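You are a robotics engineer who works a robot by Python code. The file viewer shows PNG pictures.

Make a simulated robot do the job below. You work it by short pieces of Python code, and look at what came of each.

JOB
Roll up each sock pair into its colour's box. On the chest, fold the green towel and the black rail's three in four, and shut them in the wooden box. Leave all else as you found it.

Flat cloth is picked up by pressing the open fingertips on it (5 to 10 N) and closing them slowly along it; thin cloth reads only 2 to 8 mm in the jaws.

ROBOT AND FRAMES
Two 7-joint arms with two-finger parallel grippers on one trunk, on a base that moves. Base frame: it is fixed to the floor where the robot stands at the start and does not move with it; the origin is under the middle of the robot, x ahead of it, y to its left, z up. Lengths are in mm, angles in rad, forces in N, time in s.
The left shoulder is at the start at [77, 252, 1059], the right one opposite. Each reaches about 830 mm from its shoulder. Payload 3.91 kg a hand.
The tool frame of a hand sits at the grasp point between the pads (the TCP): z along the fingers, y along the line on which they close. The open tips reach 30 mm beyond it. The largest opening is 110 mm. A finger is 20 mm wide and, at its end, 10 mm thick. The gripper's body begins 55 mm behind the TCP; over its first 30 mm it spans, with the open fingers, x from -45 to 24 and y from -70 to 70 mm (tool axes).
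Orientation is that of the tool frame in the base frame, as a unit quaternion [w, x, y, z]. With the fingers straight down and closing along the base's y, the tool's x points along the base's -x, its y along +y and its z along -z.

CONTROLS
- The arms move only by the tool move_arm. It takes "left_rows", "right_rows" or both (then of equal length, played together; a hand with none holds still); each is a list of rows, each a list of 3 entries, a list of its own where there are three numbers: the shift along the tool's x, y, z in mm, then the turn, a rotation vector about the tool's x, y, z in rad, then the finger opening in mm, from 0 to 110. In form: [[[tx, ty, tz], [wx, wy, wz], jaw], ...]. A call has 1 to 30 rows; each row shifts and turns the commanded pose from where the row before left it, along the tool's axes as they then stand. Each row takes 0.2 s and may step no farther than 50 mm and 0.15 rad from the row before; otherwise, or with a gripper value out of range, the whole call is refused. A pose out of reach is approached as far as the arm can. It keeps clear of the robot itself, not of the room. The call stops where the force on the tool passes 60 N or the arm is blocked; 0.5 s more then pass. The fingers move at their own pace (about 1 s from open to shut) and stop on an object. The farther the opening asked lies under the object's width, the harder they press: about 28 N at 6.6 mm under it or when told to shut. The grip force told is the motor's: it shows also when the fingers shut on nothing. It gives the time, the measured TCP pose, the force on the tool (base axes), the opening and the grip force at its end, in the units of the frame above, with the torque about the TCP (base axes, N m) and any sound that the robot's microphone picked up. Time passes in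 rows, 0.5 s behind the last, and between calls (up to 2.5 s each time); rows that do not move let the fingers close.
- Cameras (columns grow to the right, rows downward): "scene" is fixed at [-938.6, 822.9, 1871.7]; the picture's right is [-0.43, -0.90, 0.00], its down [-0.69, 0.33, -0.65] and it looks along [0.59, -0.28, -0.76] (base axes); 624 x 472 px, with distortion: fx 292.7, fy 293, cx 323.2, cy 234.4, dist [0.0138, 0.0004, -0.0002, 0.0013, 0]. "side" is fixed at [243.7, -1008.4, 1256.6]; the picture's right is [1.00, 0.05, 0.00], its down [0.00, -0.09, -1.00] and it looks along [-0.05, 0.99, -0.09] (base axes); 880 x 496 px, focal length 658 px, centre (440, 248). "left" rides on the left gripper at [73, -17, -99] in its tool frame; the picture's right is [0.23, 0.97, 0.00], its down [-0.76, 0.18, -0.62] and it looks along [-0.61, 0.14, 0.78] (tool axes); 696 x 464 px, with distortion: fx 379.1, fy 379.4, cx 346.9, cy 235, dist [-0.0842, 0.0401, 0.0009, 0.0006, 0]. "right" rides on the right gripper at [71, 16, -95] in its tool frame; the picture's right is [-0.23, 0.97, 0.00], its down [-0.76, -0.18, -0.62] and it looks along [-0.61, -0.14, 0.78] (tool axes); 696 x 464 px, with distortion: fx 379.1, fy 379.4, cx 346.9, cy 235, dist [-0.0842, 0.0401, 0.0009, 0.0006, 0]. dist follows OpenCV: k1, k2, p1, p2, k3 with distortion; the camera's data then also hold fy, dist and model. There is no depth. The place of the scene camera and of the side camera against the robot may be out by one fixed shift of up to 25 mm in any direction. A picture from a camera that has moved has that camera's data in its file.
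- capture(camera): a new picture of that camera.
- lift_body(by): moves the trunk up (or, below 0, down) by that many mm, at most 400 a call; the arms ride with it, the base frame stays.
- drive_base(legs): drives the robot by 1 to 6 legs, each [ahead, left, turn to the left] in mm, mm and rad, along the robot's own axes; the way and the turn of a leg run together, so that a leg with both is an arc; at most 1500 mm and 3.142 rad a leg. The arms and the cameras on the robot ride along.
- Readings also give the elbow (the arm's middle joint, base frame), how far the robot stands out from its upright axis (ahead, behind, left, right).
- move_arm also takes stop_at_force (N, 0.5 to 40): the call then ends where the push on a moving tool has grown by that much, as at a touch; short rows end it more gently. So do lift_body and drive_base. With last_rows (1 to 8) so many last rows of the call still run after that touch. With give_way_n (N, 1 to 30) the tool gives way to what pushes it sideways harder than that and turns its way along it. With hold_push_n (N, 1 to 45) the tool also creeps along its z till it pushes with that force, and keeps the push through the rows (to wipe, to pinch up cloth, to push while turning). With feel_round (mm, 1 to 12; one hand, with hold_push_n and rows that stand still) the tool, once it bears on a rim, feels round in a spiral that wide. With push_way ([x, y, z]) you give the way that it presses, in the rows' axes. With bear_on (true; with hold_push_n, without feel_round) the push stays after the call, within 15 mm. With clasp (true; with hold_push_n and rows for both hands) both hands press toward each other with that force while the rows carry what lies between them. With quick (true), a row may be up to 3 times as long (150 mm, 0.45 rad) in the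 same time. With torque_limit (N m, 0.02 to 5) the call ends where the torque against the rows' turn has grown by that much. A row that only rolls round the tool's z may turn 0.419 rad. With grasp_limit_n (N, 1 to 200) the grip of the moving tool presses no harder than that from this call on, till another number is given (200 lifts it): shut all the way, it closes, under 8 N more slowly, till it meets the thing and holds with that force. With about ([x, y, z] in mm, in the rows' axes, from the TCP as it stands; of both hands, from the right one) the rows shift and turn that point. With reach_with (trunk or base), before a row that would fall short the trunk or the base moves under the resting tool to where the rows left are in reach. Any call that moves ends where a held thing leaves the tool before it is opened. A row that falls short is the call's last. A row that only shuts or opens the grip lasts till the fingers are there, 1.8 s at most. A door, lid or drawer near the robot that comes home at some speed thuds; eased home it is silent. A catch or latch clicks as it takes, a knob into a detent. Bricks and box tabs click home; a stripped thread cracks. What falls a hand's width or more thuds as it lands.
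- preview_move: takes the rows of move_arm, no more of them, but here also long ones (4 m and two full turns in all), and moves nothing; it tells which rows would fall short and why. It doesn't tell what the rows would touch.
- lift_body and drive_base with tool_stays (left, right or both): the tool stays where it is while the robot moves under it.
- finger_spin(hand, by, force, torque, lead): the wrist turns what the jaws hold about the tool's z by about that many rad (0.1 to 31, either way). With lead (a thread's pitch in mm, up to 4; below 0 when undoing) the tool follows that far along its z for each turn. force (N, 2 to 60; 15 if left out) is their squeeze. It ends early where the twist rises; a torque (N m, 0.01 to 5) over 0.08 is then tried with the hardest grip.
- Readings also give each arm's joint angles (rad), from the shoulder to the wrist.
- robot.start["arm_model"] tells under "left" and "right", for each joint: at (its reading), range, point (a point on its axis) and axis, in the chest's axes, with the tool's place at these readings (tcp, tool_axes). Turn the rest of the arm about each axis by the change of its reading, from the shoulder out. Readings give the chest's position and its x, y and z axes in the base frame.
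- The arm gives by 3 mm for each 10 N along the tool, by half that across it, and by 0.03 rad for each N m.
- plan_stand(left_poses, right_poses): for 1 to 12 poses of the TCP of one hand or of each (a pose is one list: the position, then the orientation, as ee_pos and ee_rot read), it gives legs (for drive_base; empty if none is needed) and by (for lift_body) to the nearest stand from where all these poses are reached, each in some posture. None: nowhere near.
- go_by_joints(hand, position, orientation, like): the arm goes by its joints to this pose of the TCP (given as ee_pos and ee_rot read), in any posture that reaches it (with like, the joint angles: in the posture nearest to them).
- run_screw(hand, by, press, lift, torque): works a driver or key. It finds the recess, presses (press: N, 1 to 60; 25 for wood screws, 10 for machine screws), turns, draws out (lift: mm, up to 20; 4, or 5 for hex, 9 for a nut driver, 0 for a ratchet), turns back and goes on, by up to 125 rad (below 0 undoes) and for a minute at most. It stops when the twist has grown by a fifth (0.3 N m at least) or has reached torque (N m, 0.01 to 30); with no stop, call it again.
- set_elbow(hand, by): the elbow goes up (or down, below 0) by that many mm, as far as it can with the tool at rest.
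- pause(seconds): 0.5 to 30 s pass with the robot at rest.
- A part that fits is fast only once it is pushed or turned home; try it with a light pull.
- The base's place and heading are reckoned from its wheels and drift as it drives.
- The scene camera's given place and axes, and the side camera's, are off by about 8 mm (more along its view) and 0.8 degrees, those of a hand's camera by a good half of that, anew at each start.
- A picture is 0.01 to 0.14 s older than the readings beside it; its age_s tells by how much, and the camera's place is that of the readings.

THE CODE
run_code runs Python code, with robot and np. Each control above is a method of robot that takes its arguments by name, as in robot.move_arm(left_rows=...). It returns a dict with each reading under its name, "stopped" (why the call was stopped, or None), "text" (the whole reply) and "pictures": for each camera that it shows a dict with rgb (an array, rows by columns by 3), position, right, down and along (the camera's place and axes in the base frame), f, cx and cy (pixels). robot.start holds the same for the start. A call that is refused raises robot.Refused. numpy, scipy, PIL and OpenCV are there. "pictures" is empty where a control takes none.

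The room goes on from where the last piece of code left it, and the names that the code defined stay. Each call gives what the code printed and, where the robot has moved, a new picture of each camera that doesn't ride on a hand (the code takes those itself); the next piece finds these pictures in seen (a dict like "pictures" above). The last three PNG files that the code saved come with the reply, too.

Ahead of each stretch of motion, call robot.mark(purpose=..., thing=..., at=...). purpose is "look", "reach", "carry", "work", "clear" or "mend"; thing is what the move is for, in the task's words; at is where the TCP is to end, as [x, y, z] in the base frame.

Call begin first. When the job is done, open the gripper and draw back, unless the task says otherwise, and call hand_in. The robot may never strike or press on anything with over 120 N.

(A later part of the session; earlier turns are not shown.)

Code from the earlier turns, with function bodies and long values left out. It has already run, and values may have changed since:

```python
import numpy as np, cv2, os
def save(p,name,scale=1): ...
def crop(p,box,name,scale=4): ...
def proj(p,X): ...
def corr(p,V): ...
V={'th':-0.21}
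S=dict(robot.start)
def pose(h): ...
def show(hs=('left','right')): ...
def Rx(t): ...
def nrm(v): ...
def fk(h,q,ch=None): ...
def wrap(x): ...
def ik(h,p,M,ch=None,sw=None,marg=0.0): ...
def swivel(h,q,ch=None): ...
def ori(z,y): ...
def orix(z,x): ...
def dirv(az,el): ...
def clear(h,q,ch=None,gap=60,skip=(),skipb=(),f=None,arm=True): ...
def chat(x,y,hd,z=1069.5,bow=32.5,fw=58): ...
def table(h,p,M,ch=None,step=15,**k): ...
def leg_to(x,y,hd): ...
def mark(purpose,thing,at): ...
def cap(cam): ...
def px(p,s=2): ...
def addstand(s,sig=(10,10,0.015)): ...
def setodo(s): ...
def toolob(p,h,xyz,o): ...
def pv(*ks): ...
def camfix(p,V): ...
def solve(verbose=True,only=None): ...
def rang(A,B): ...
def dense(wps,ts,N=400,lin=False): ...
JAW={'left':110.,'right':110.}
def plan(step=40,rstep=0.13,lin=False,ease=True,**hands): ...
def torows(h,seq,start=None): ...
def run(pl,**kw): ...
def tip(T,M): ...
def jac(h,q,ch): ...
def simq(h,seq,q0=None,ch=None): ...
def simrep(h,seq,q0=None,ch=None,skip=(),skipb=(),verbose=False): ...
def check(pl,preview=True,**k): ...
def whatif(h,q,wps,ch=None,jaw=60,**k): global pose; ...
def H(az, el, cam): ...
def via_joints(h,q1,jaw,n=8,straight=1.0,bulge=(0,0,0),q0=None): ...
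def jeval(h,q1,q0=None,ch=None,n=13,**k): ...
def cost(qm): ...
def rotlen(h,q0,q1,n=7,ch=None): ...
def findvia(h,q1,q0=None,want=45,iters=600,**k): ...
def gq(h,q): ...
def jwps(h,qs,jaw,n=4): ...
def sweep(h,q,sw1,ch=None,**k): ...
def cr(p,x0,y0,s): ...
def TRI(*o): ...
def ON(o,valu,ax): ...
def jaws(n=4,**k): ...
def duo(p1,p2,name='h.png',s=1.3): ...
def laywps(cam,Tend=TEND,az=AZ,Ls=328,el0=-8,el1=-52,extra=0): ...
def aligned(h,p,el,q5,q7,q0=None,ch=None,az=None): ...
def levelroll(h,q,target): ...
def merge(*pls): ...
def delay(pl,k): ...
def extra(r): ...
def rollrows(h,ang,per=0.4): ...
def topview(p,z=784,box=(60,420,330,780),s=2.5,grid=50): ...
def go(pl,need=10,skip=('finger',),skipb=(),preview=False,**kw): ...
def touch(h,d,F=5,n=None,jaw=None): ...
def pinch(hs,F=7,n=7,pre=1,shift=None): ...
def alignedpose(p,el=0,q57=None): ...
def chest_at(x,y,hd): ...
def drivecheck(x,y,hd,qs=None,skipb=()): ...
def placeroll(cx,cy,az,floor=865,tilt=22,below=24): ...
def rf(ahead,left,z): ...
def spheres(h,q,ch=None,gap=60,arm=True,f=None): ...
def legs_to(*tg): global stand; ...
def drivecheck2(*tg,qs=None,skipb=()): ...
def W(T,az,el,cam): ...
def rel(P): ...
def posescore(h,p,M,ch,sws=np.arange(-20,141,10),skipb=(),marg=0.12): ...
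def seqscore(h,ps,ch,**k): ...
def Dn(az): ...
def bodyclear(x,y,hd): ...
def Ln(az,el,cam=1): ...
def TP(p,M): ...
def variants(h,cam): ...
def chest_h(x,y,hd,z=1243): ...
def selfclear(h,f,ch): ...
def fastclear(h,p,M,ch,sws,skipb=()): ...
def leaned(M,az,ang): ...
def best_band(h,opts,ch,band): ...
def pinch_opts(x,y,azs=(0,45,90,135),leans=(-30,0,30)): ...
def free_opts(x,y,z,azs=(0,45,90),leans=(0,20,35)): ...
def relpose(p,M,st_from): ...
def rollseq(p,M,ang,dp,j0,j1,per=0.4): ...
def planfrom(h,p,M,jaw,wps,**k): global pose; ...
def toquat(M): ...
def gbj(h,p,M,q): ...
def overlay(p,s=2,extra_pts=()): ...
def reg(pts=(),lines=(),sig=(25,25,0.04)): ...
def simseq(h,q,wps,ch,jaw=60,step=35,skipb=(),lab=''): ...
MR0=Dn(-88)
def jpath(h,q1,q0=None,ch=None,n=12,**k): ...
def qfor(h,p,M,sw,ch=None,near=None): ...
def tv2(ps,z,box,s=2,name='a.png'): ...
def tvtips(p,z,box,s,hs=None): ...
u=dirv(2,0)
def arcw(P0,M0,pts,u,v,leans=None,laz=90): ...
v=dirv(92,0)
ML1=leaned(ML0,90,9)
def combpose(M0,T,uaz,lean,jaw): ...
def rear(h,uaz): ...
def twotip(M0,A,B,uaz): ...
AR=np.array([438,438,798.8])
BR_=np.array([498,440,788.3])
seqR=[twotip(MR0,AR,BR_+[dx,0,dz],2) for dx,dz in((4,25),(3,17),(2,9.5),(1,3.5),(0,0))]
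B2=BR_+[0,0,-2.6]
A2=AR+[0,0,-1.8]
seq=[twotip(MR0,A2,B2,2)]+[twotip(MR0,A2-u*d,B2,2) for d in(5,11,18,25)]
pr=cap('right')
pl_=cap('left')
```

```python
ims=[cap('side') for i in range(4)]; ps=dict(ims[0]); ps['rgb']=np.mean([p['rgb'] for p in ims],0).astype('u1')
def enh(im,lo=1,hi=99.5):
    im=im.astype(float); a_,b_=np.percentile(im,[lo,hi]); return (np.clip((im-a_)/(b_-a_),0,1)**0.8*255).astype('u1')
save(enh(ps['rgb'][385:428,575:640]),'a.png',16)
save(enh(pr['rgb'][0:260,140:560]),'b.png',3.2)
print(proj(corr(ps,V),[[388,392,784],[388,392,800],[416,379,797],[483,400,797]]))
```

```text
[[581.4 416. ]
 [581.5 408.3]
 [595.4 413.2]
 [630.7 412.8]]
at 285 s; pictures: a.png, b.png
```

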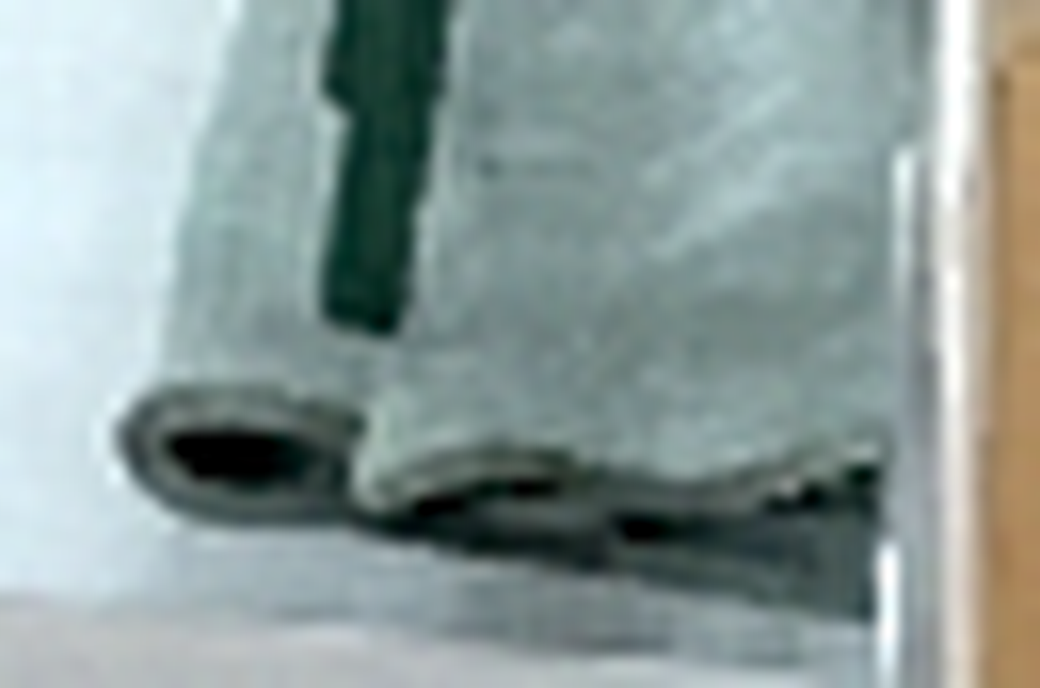

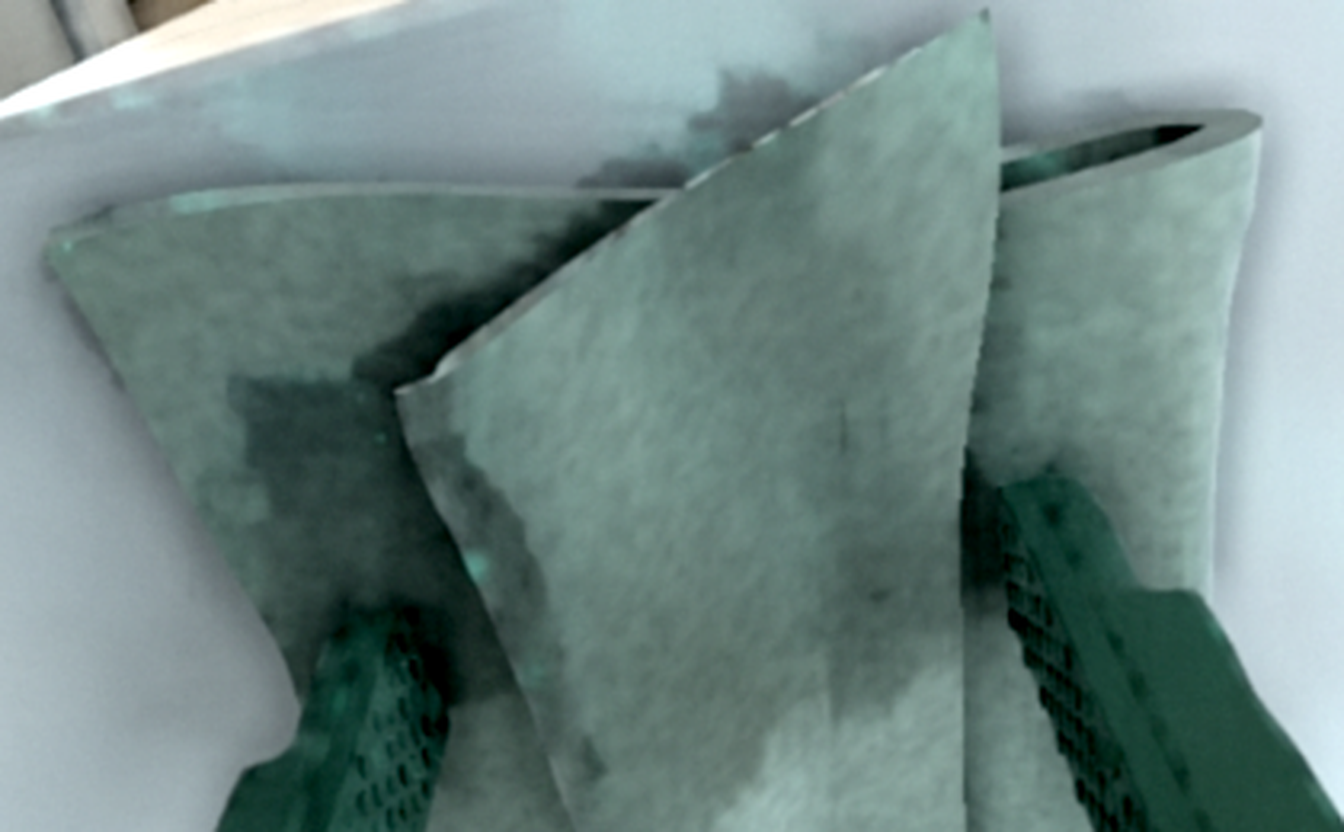

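```python
mark('mend','green towel',[398,450,820])
AR=np.array([376,450,784.5]); BR_=np.array([431,452,794.5]); AL=np.array([386,624,785.5]); BL_=np.array([450,626,795.5])
up=lambda z:np.array([0,0,z])
wR=twotip(MR0,AR,BR_,2); wL=twotip(ML1,AL,BL_,2)
pR,MRc=pose('right'); pL,MLc=pose('left')
pl=plan(step=22,right=[(pR+[-3,0,24],leaned(MR0,2,-4),72),(wR[0]+[12,0,32],leaned(MR0,2,7),52),(wR[0]+up(14),wR[1],wR[2])],
        left=[(pL+[-4,0,14],MLc,60),(wL[0]+[12,0,32],wL[1],56),(wL[0]+up(14),wL[1],wL[2])])
r=go(pl,need=5); show()
pr=cap('right'); pl_=cap('left'); duo(pl_,pr,'b.png',1.2); save(np.hstack([tvtips(pl_,795,(340,580,520,720),3.3),tvtips(pr,795,(340,580,340,540),3.3)]),'a.png')
```

```text
right 6 rows, clear ((20, 'fore', 'wbF'), 0) short [] sw 85
left 6 rows, clear ((93, 'body', 'chest'), 5) short [] sw 71
   >> ["left joints allow a turn about the tool's z of: [1.571, -5.236]", "right joints allow a turn about the tool's z of: [2.793, -3.491]", 'stops so far: 1']
t 286.3 stopped None stand [118.  86.] 42.1 chest [ 118.3   88.3 1243.5] trunk [-492.0, 23.0]
left [413.5 619.9 833.9] z [0.15, 0.16, -0.98] y [0.99, 0.04, 0.16] gap 54.6 grip 0.1 F [ 0.2  0.1 -0.2] 
   q [1.23, 0.44, -1.28, 1.19, 0.93, -1.26, -1.51] elbow [  84.1  556.2 1080.9]
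right [397.1 450.7 832. ] z [0.17, 0.01, -0.98] y [-0.98, -0.03, -0.17] gap 44.9 grip 0.1 F [ 0.3 -0.8  0.2] 
   q [1.42, -0.15, -1.78, 1.08, 1.14, -1.35, 0.48] elbow [ 471.1  175.8 1116. ]
at 286 s; pictures: scene, side, b.png, a.png
```

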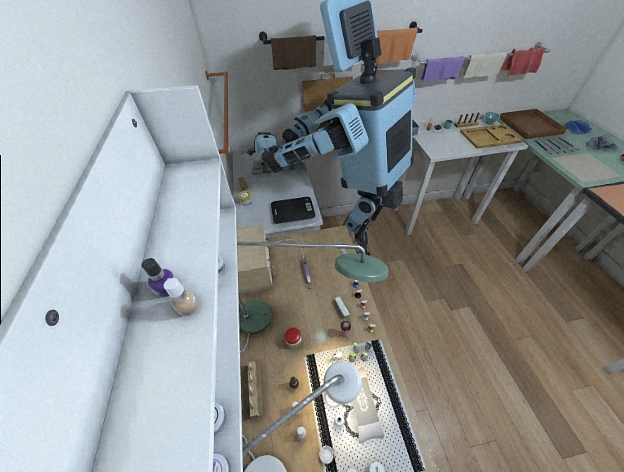

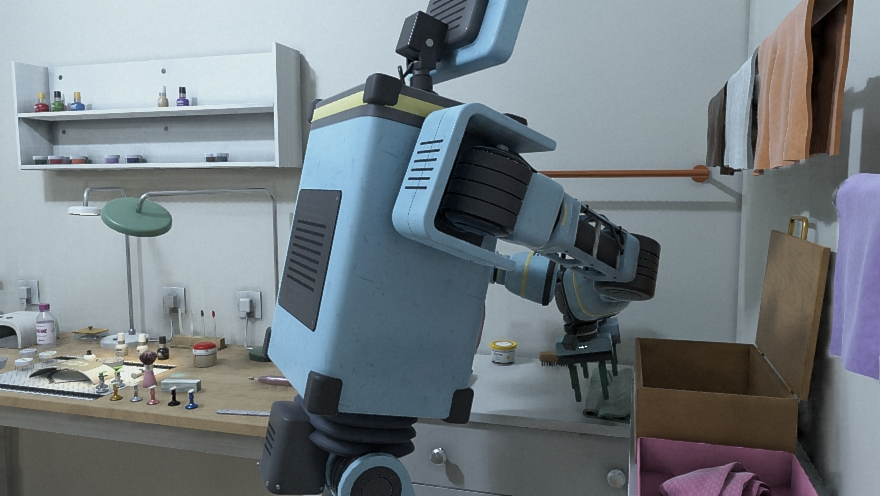

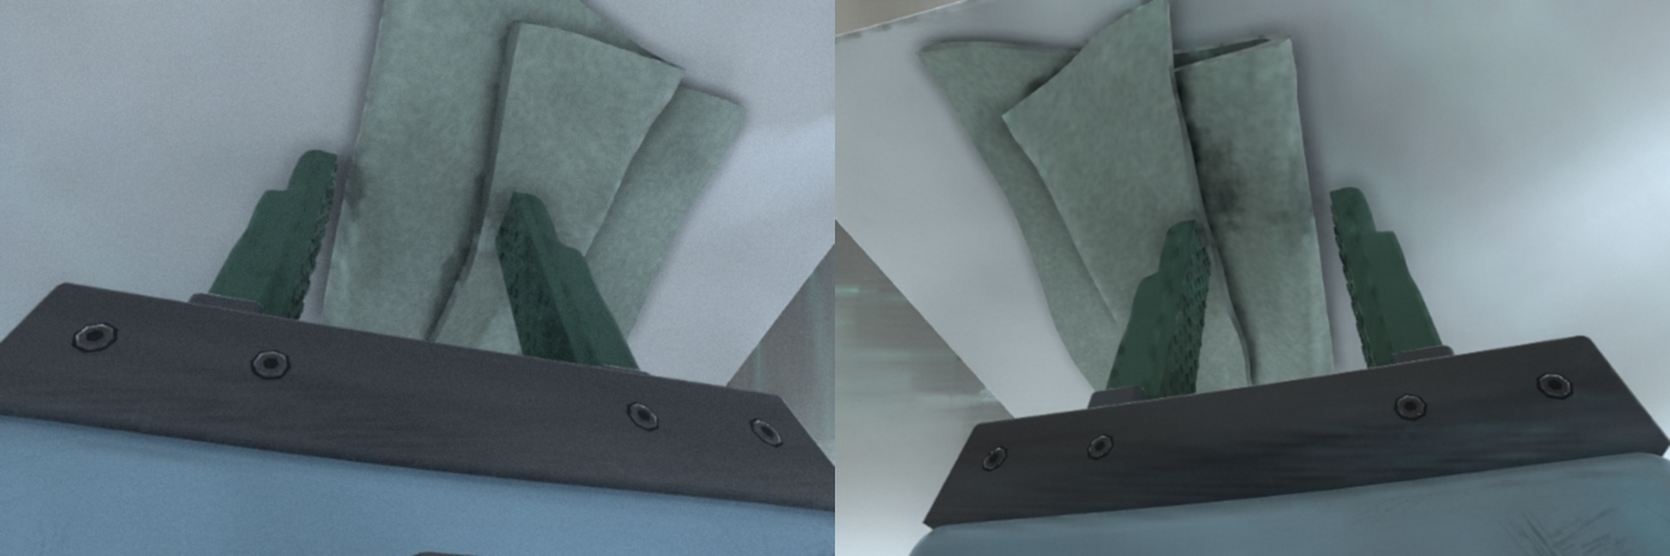

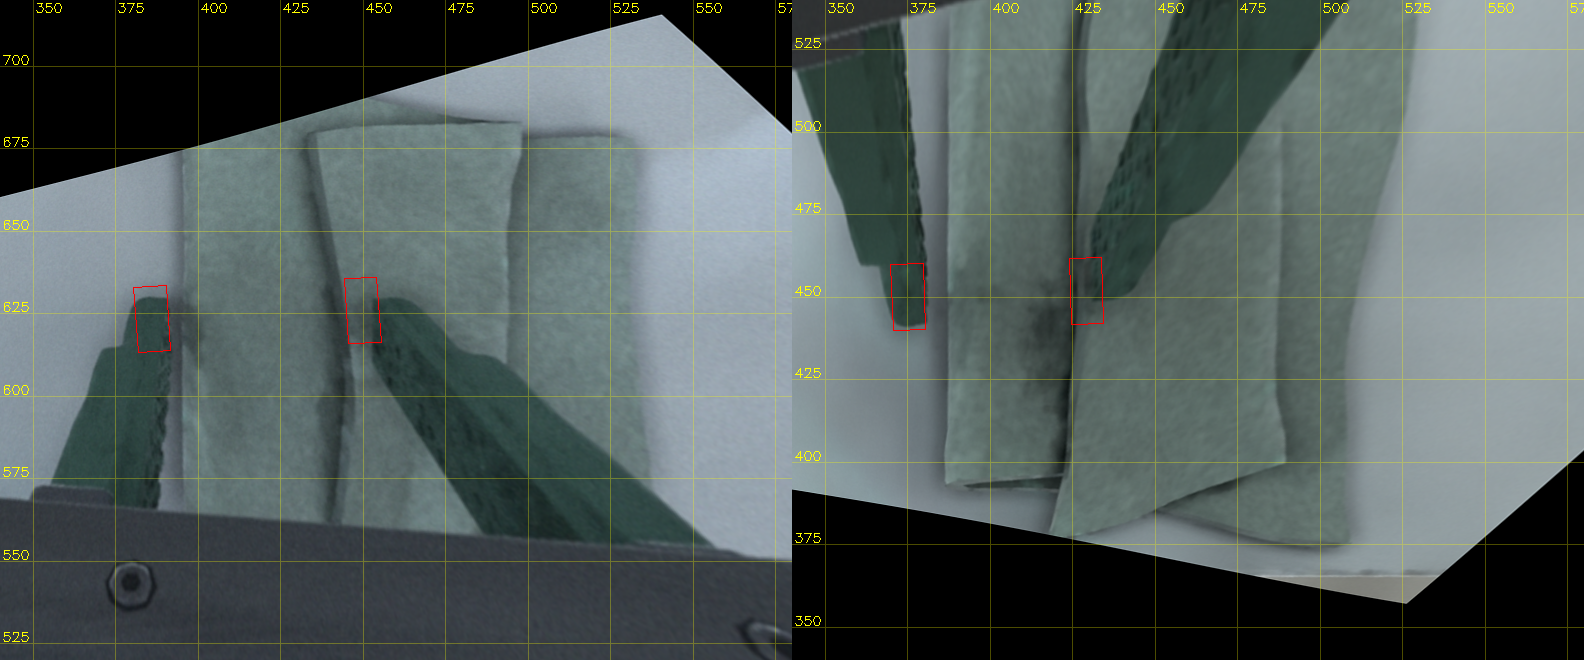

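```python
r=go(plan(step=8,right=[(wR[0]+up(1.5),wR[1],wR[2])],left=[(wL[0]+up(1.5),wL[1],wL[2])])); print(S['left_wrist_force'],S['right_wrist_force'])
def closeseq(h,M0,uaz,l0,l1,n=7,pre=3,fix=0.5):
    """close on a fold: the front fingertip keeps its height while the lean goes from l0 to l1"""
    p,M=pose(h); u_=dirv(uaz,0); j0=JAW[h]; y=M[:,1]*np.sign(M[:,1]@u_); B=p+30*M[:,2]+y*(j0/2+5); seq=[(p,M,j0)]*pre
    for i in range(n):
        t=(i+1)/n; j=j0*(1-t); M2=leaned(M0,uaz,l0+(l1-l0)*t); y=M2[:,1]*np.sign(M2[:,1]@u_); je=max(j,7)
        seq.append((B-u_*(j0-je)*fix-y*(je/2+5)-30*M2[:,2],M2,j))
    return seq
pl={'right':closeseq('right',MR0,2,10.3,0),'left':closeseq('left',ML1,2,8.9,0)}
r=go(pl,hold_push_n=7); show()
pr=cap('right'); pl_=cap('left'); duo(pl_,pr,'b.png',1.2)
```

```text
right 2 rows, clear ((47, 'fore', 'wbL'), 1) short [] sw 86
left 2 rows, clear ((80, 'body', 'chest'), 1) short [] sw 73
   >> ["left joints allow a turn about the tool's z of: [1.571, -5.236]", "right joints allow a turn about the tool's z of: [2.793, -3.491]", 'stops so far: 1']
[0.5, 0.4, 0.4] [0.1, -0.8, 0.8]
right 10 rows, clear ((35, 'fore', 'wbL'), 9) short [] sw 82
left 10 rows, clear ((80, 'body', 'chest'), 0) short [] sw 73
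   >> ["left joints allow a turn about the tool's z of: [1.396, -5.236]", "right joints allow a turn about the tool's z of: [2.793, -3.316]", 'stops so far: 1']
   off right [ 1.7  0.3 -5.6] 0.005
   off left [ 2.8  0.4 -5. ] 0.013
t 289.7 stopped None stand [118.  86.] 42.1 chest [ 118.1   88.  1243.4] trunk [-492.0, 23.0]
left [420.4 621.  822.3] z [0.01, 0.16, -0.99] y [1.0, 0.03, 0.01] gap 7.8 grip 26.9 F [ 1.3 -1.5  6.3] 
   q [1.28, 0.31, -1.32, 0.97, 0.96, -1.34, -1.61] elbow [ 124.4  536.7 1084.9]
right [405.3 450.5 820.9] z [0.0, 0.0, -1.0] y [-1.0, -0.03, -0.0] gap 8.2 grip 9.2 F [1.9 1.  7.4] 
   q [1.37, -0.11, -1.69, 1.0, 1.24, -1.3, 0.32] elbow [ 478.2  165.2 1103. ]
at 290 s; pictures: scene, side, b.png
```

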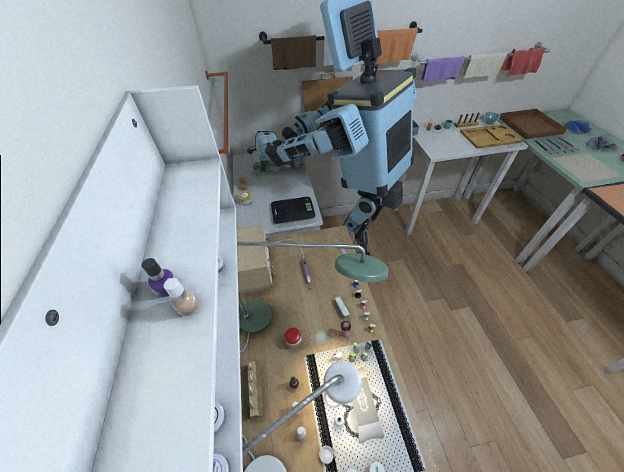

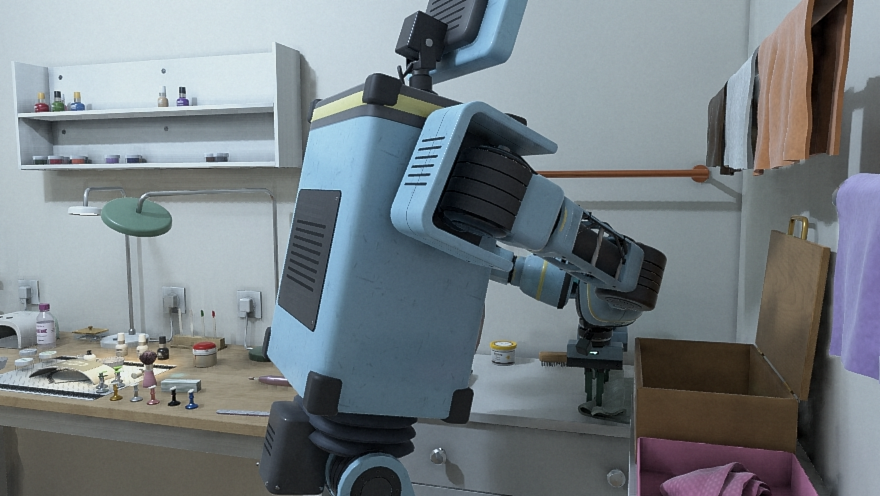

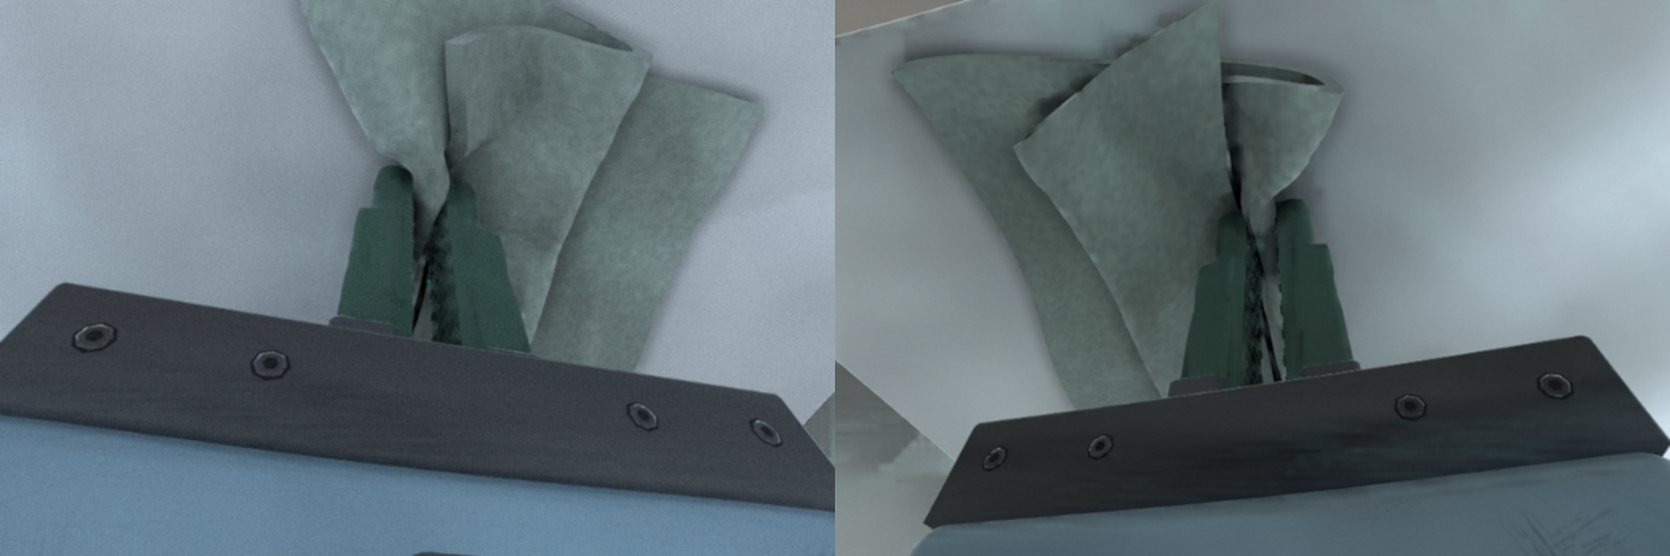

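```python
PL0,MLc=pose('left'); PR0,MRc=pose('right')
pts=[(2,0,25),(8,0,75),(10,0,125)]
pl=plan(step=24,left=arcw(PL0,MLc,pts,u,v),right=arcw(PR0,MRc,pts,u,v))
r=go(pl); show()
pr=cap('right'); pl_=cap('left'); duo(pl_,pr,'b.png',1.2)
ps=cap('side'); crop(ps,(540,300,660,430),'a.png',7)
```

```text
left 7 rows, clear ((102, 'body', 'chest'), 0) short [] sw 71
right 7 rows, clear ((38, 'fore', 'wbL'), 0) short [] sw 83
   >> ["left joints allow a turn about the tool's z of: [1.396, -5.236]", "right joints allow a turn about the tool's z of: [2.618, -3.316]", 'stops so far: 1']
   off left [-0.3  1.6 -3.4] 0.01
t 291.9 stopped None stand [118.  86.] 42.1 chest [ 118.5   88.4 1243.2] trunk [-492.0, 23.0]
left [430.2 622.9 943.9] z [0.0, 0.16, -0.99] y [1.0, 0.02, 0.0] gap 7.8 grip 25.8 F [ 0.2 -0.5 -0.5] 
   q [1.43, 0.37, -1.24, 1.16, 1.03, -1.6, -1.56] elbow [ 123.   562.2 1132.9]
right [415.5 451.4 943.1] z [0.0, 0.0, -1.0] y [-1.0, -0.03, -0.0] gap 7.8 grip 8.3 F [0.5 0.1 0. ] 
   q [1.56, -0.02, -1.57, 1.23, 1.35, -1.5, 0.4] elbow [ 516.1  161.5 1161.7]
at 293 s; pictures: scene, side, b.png, a.png
```

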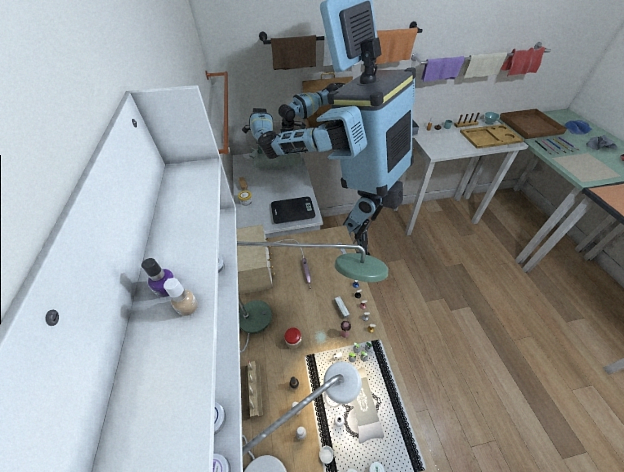

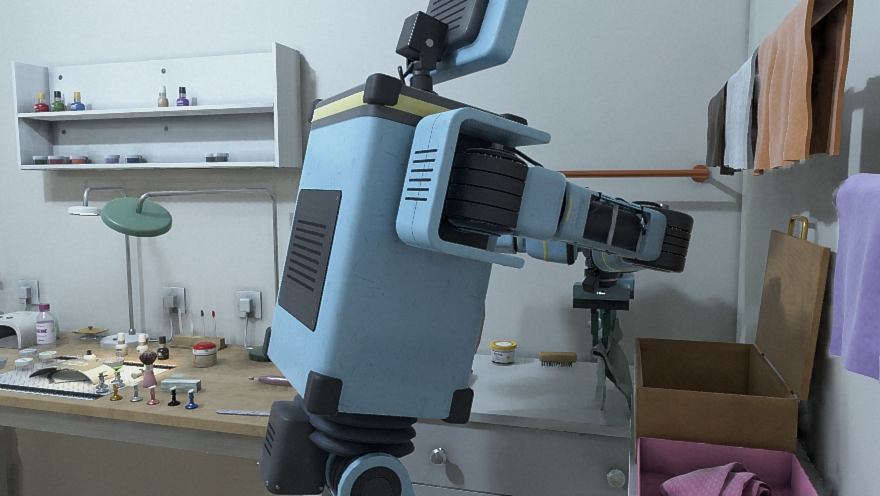

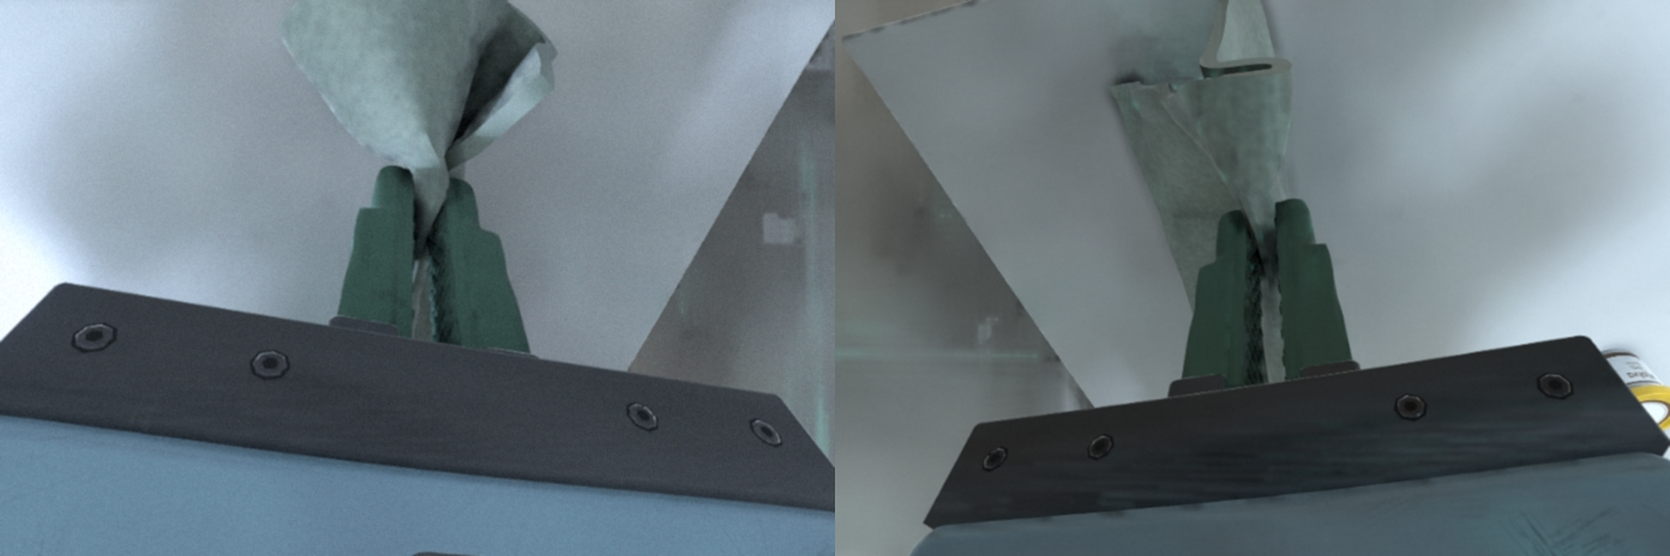

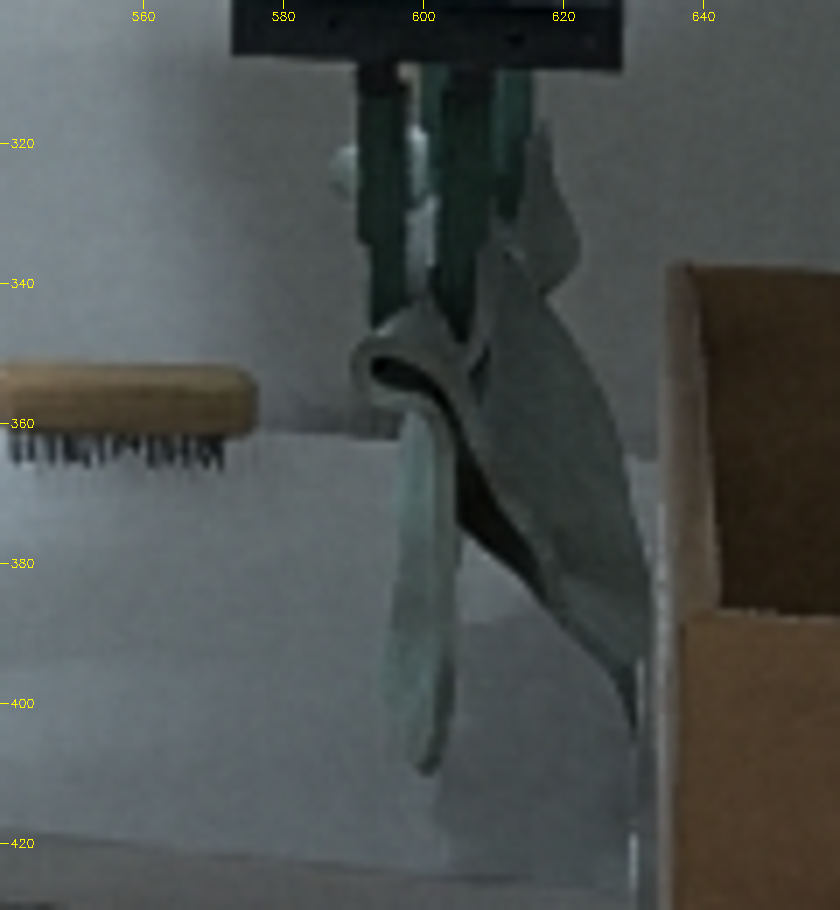

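```python
PL0,MLc=pose('left'); PR0,MRc=pose('right')
TR0=PR0+30*MRc[:,2]; TL0=PL0+30*MLc[:,2]; print(TR0,TL0)
def layw(T0,M0,pts,uaz=2):
    out=[]
    for du,z,l in pts:
        M=leaned(M0,uaz,l); T=T0+du*dirv(uaz,0); T[2]=z; out.append((tip(T,M),M,0))
    return out
pts=[(-14,885,2),(-48,838,6),(-80,808,10),(-92,797,12)]
pl=plan(step=24,left=layw(TL0,ML1,pts),right=layw(TR0,MR0,pts))
r=go(pl); show()
pr=cap('right'); pl_=cap('left'); duo(pl_,pr,'b.png',1.2)
save(np.hstack([tvtips(pl_,792,(280,520,520,720),3.3),tvtips(pr,792,(280,520,340,540),3.3)]),'a.png')
```

```text
[415.6 451.5 913.1] [430.2 627.6 914.3]
left 8 rows, clear ((81, 'body', 'chest'), 7) short [] sw 76
right 8 rows, clear ((77, 'fore', 'wbL'), 4) short [] sw 84
   >> ["left joints allow a turn about the tool's z of: [1.745, -5.236]", "right joints allow a turn about the tool's z of: [2.443, -2.269]", 'stops so far: 1']
t 296.9 stopped None stand [118.  86.] 42.1 chest [ 118.7   88.3 1243.1] trunk [-492.0, 23.0]
left [332.8 618.1 827.9] z [0.2, 0.16, -0.97] y [0.98, 0.04, 0.21] gap 7.4 grip 25.5 F [ 0.8 -0.6  2. ] 
   q [1.11, 0.71, -1.25, 1.54, 0.88, -1.22, -1.41] elbow [  -7.9  577.7 1075. ]
right [317.  448.  826.8] z [0.2, 0.01, -0.98] y [-0.98, -0.03, -0.2] gap 7.4 grip 8.2 F [0.4 0.1 0.9] 
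   q [1.38, -0.28, -1.81, 1.09, 1.09, -1.41, 0.64] elbow [ 429.4  194.2 1106.2]
at 297 s; pictures: scene, side, b.png, a.png
```

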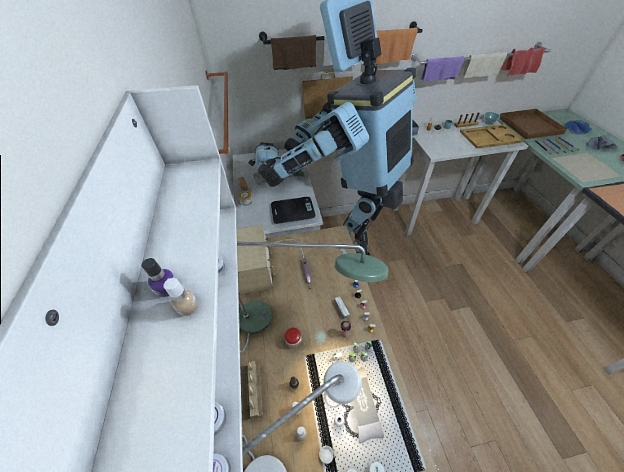

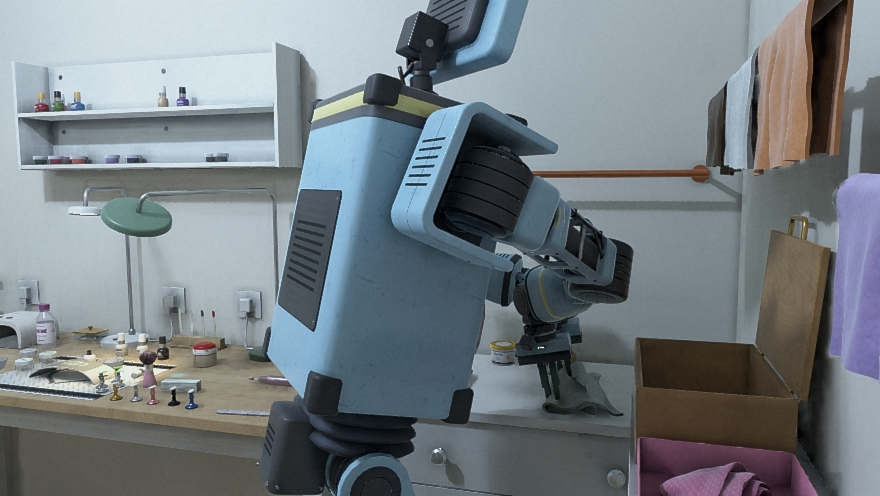

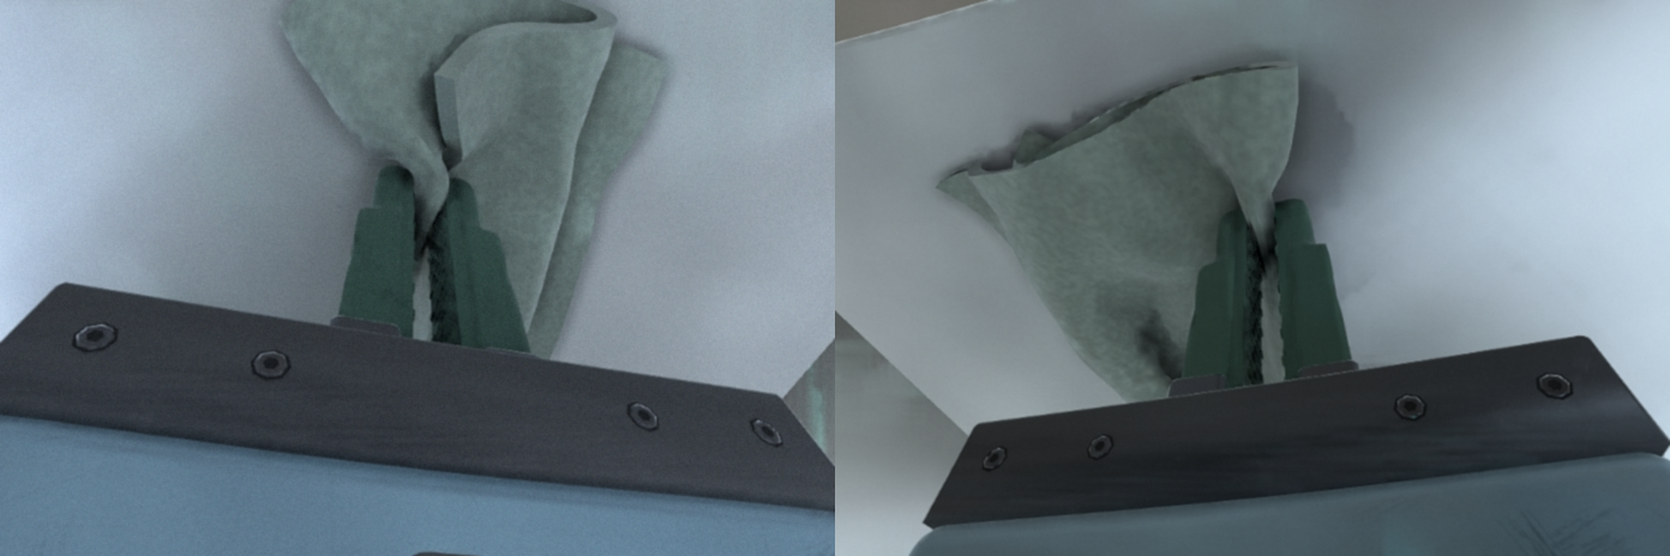

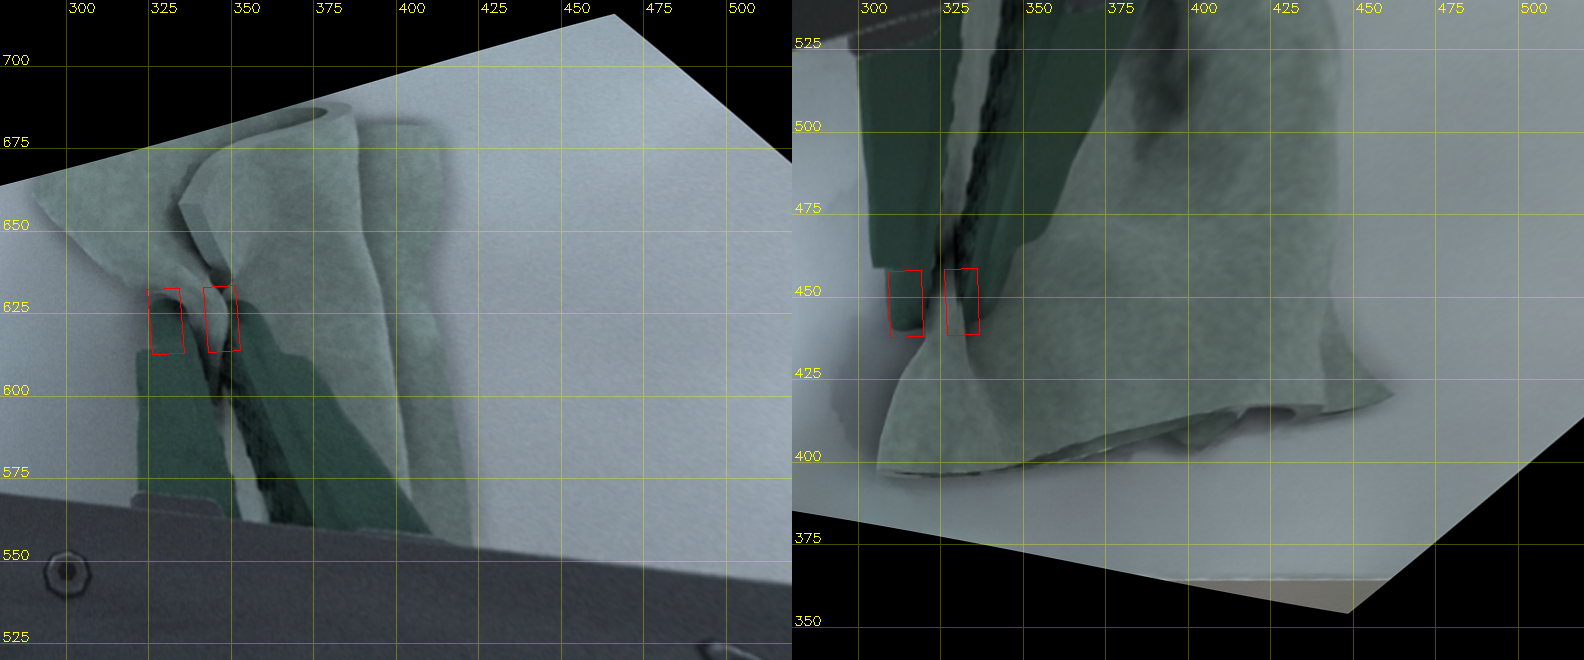

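```python
def sidezoom(box,name='a.png',s=10,n=3):
    ims=[cap('side') for i in range(n)]; im=np.mean([p['rgb'] for p in ims],0).astype('u1'); x0,y0,x1,y1=box
    save(enh(im[y0:y1,x0:x1]),name,s); return ims[0]
ps=sidezoom((525,345,640,430),s=10)
pc=cap('scene'); crop(pc,(235,130,325,200),'b.png',10)
```

```text
at 297 s; pictures: a.png, b.png
```

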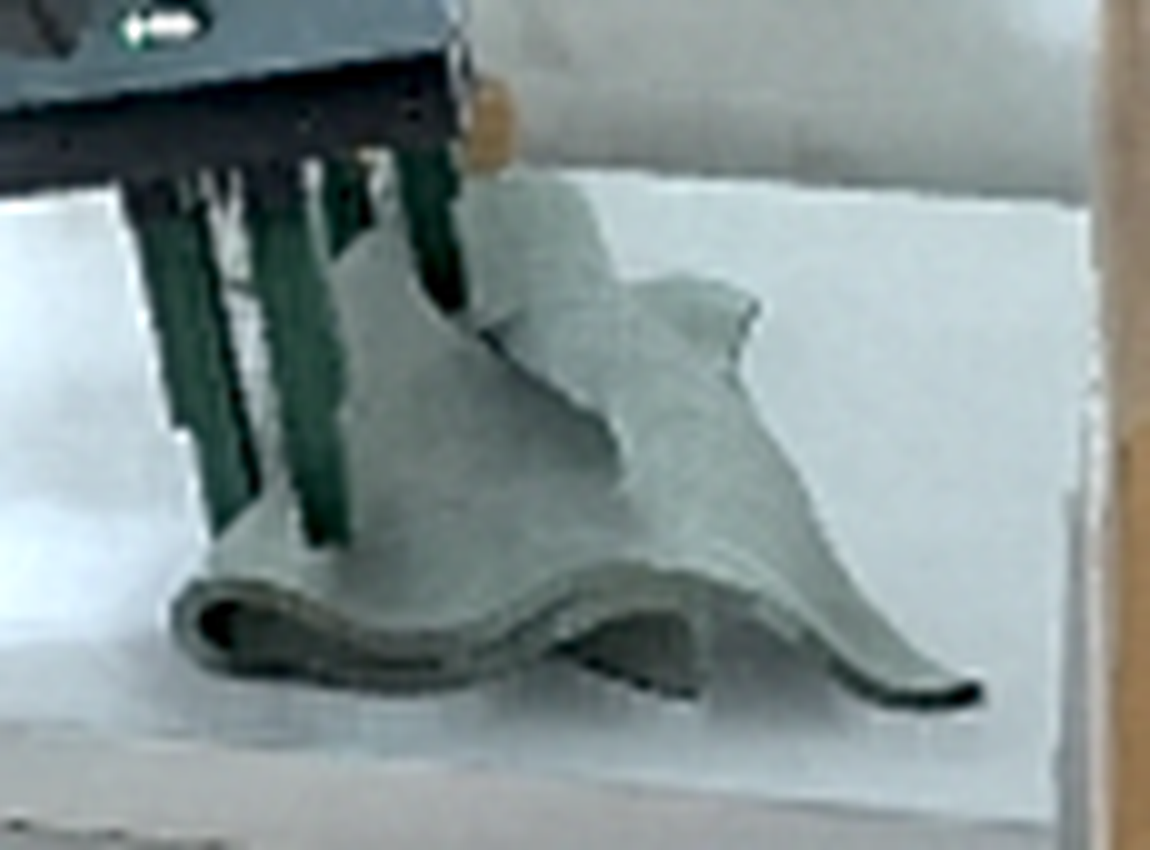

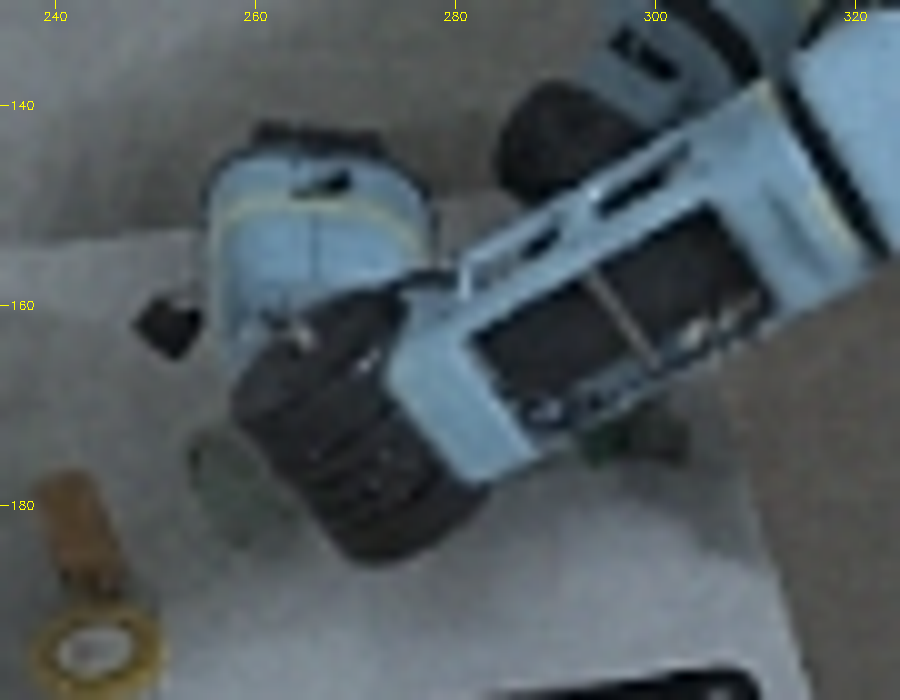

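```python
pL,MLc=pose('left')
pl={'left':[(pL+u*6+up(1),MLc,20),(pL+u*16+up(4),MLc,42),(pL+u*14+up(16),MLc,52),(pL+u*2+up(34),MLc,54)]}
r=go(pl); show(['left'])
pl_=cap('left'); save(pl_,'b.png',1.6); save(tvtips(pl_,792,(250,490,520,720),3.6),'a.png'); ps=sidezoom((525,345,640,430),'c.png',s=8)
```

```text
left 4 rows, clear ((84, 'body', 'chest'), 0) short [] sw 76
   >> ["left joints allow a turn about the tool's z of: [1.745, -5.236]", 'stops so far: 1']
t 298.6 stopped None stand [118.  86.] 42.1 chest [ 118.8   88.5 1243.1] trunk [-492.0, 23.0]
left [334.3 619.1 860.1] z [0.21, 0.16, -0.96] y [0.98, 0.04, 0.22] gap 54.6 grip 0.0 F [ 0.4  0.  -0.3] 
   q [1.15, 0.73, -1.23, 1.61, 0.92, -1.28, -1.4] elbow [ -10.2  584.3 1087. ]
at 299 s; pictures: scene, side, b.png, a.png, c.png
```

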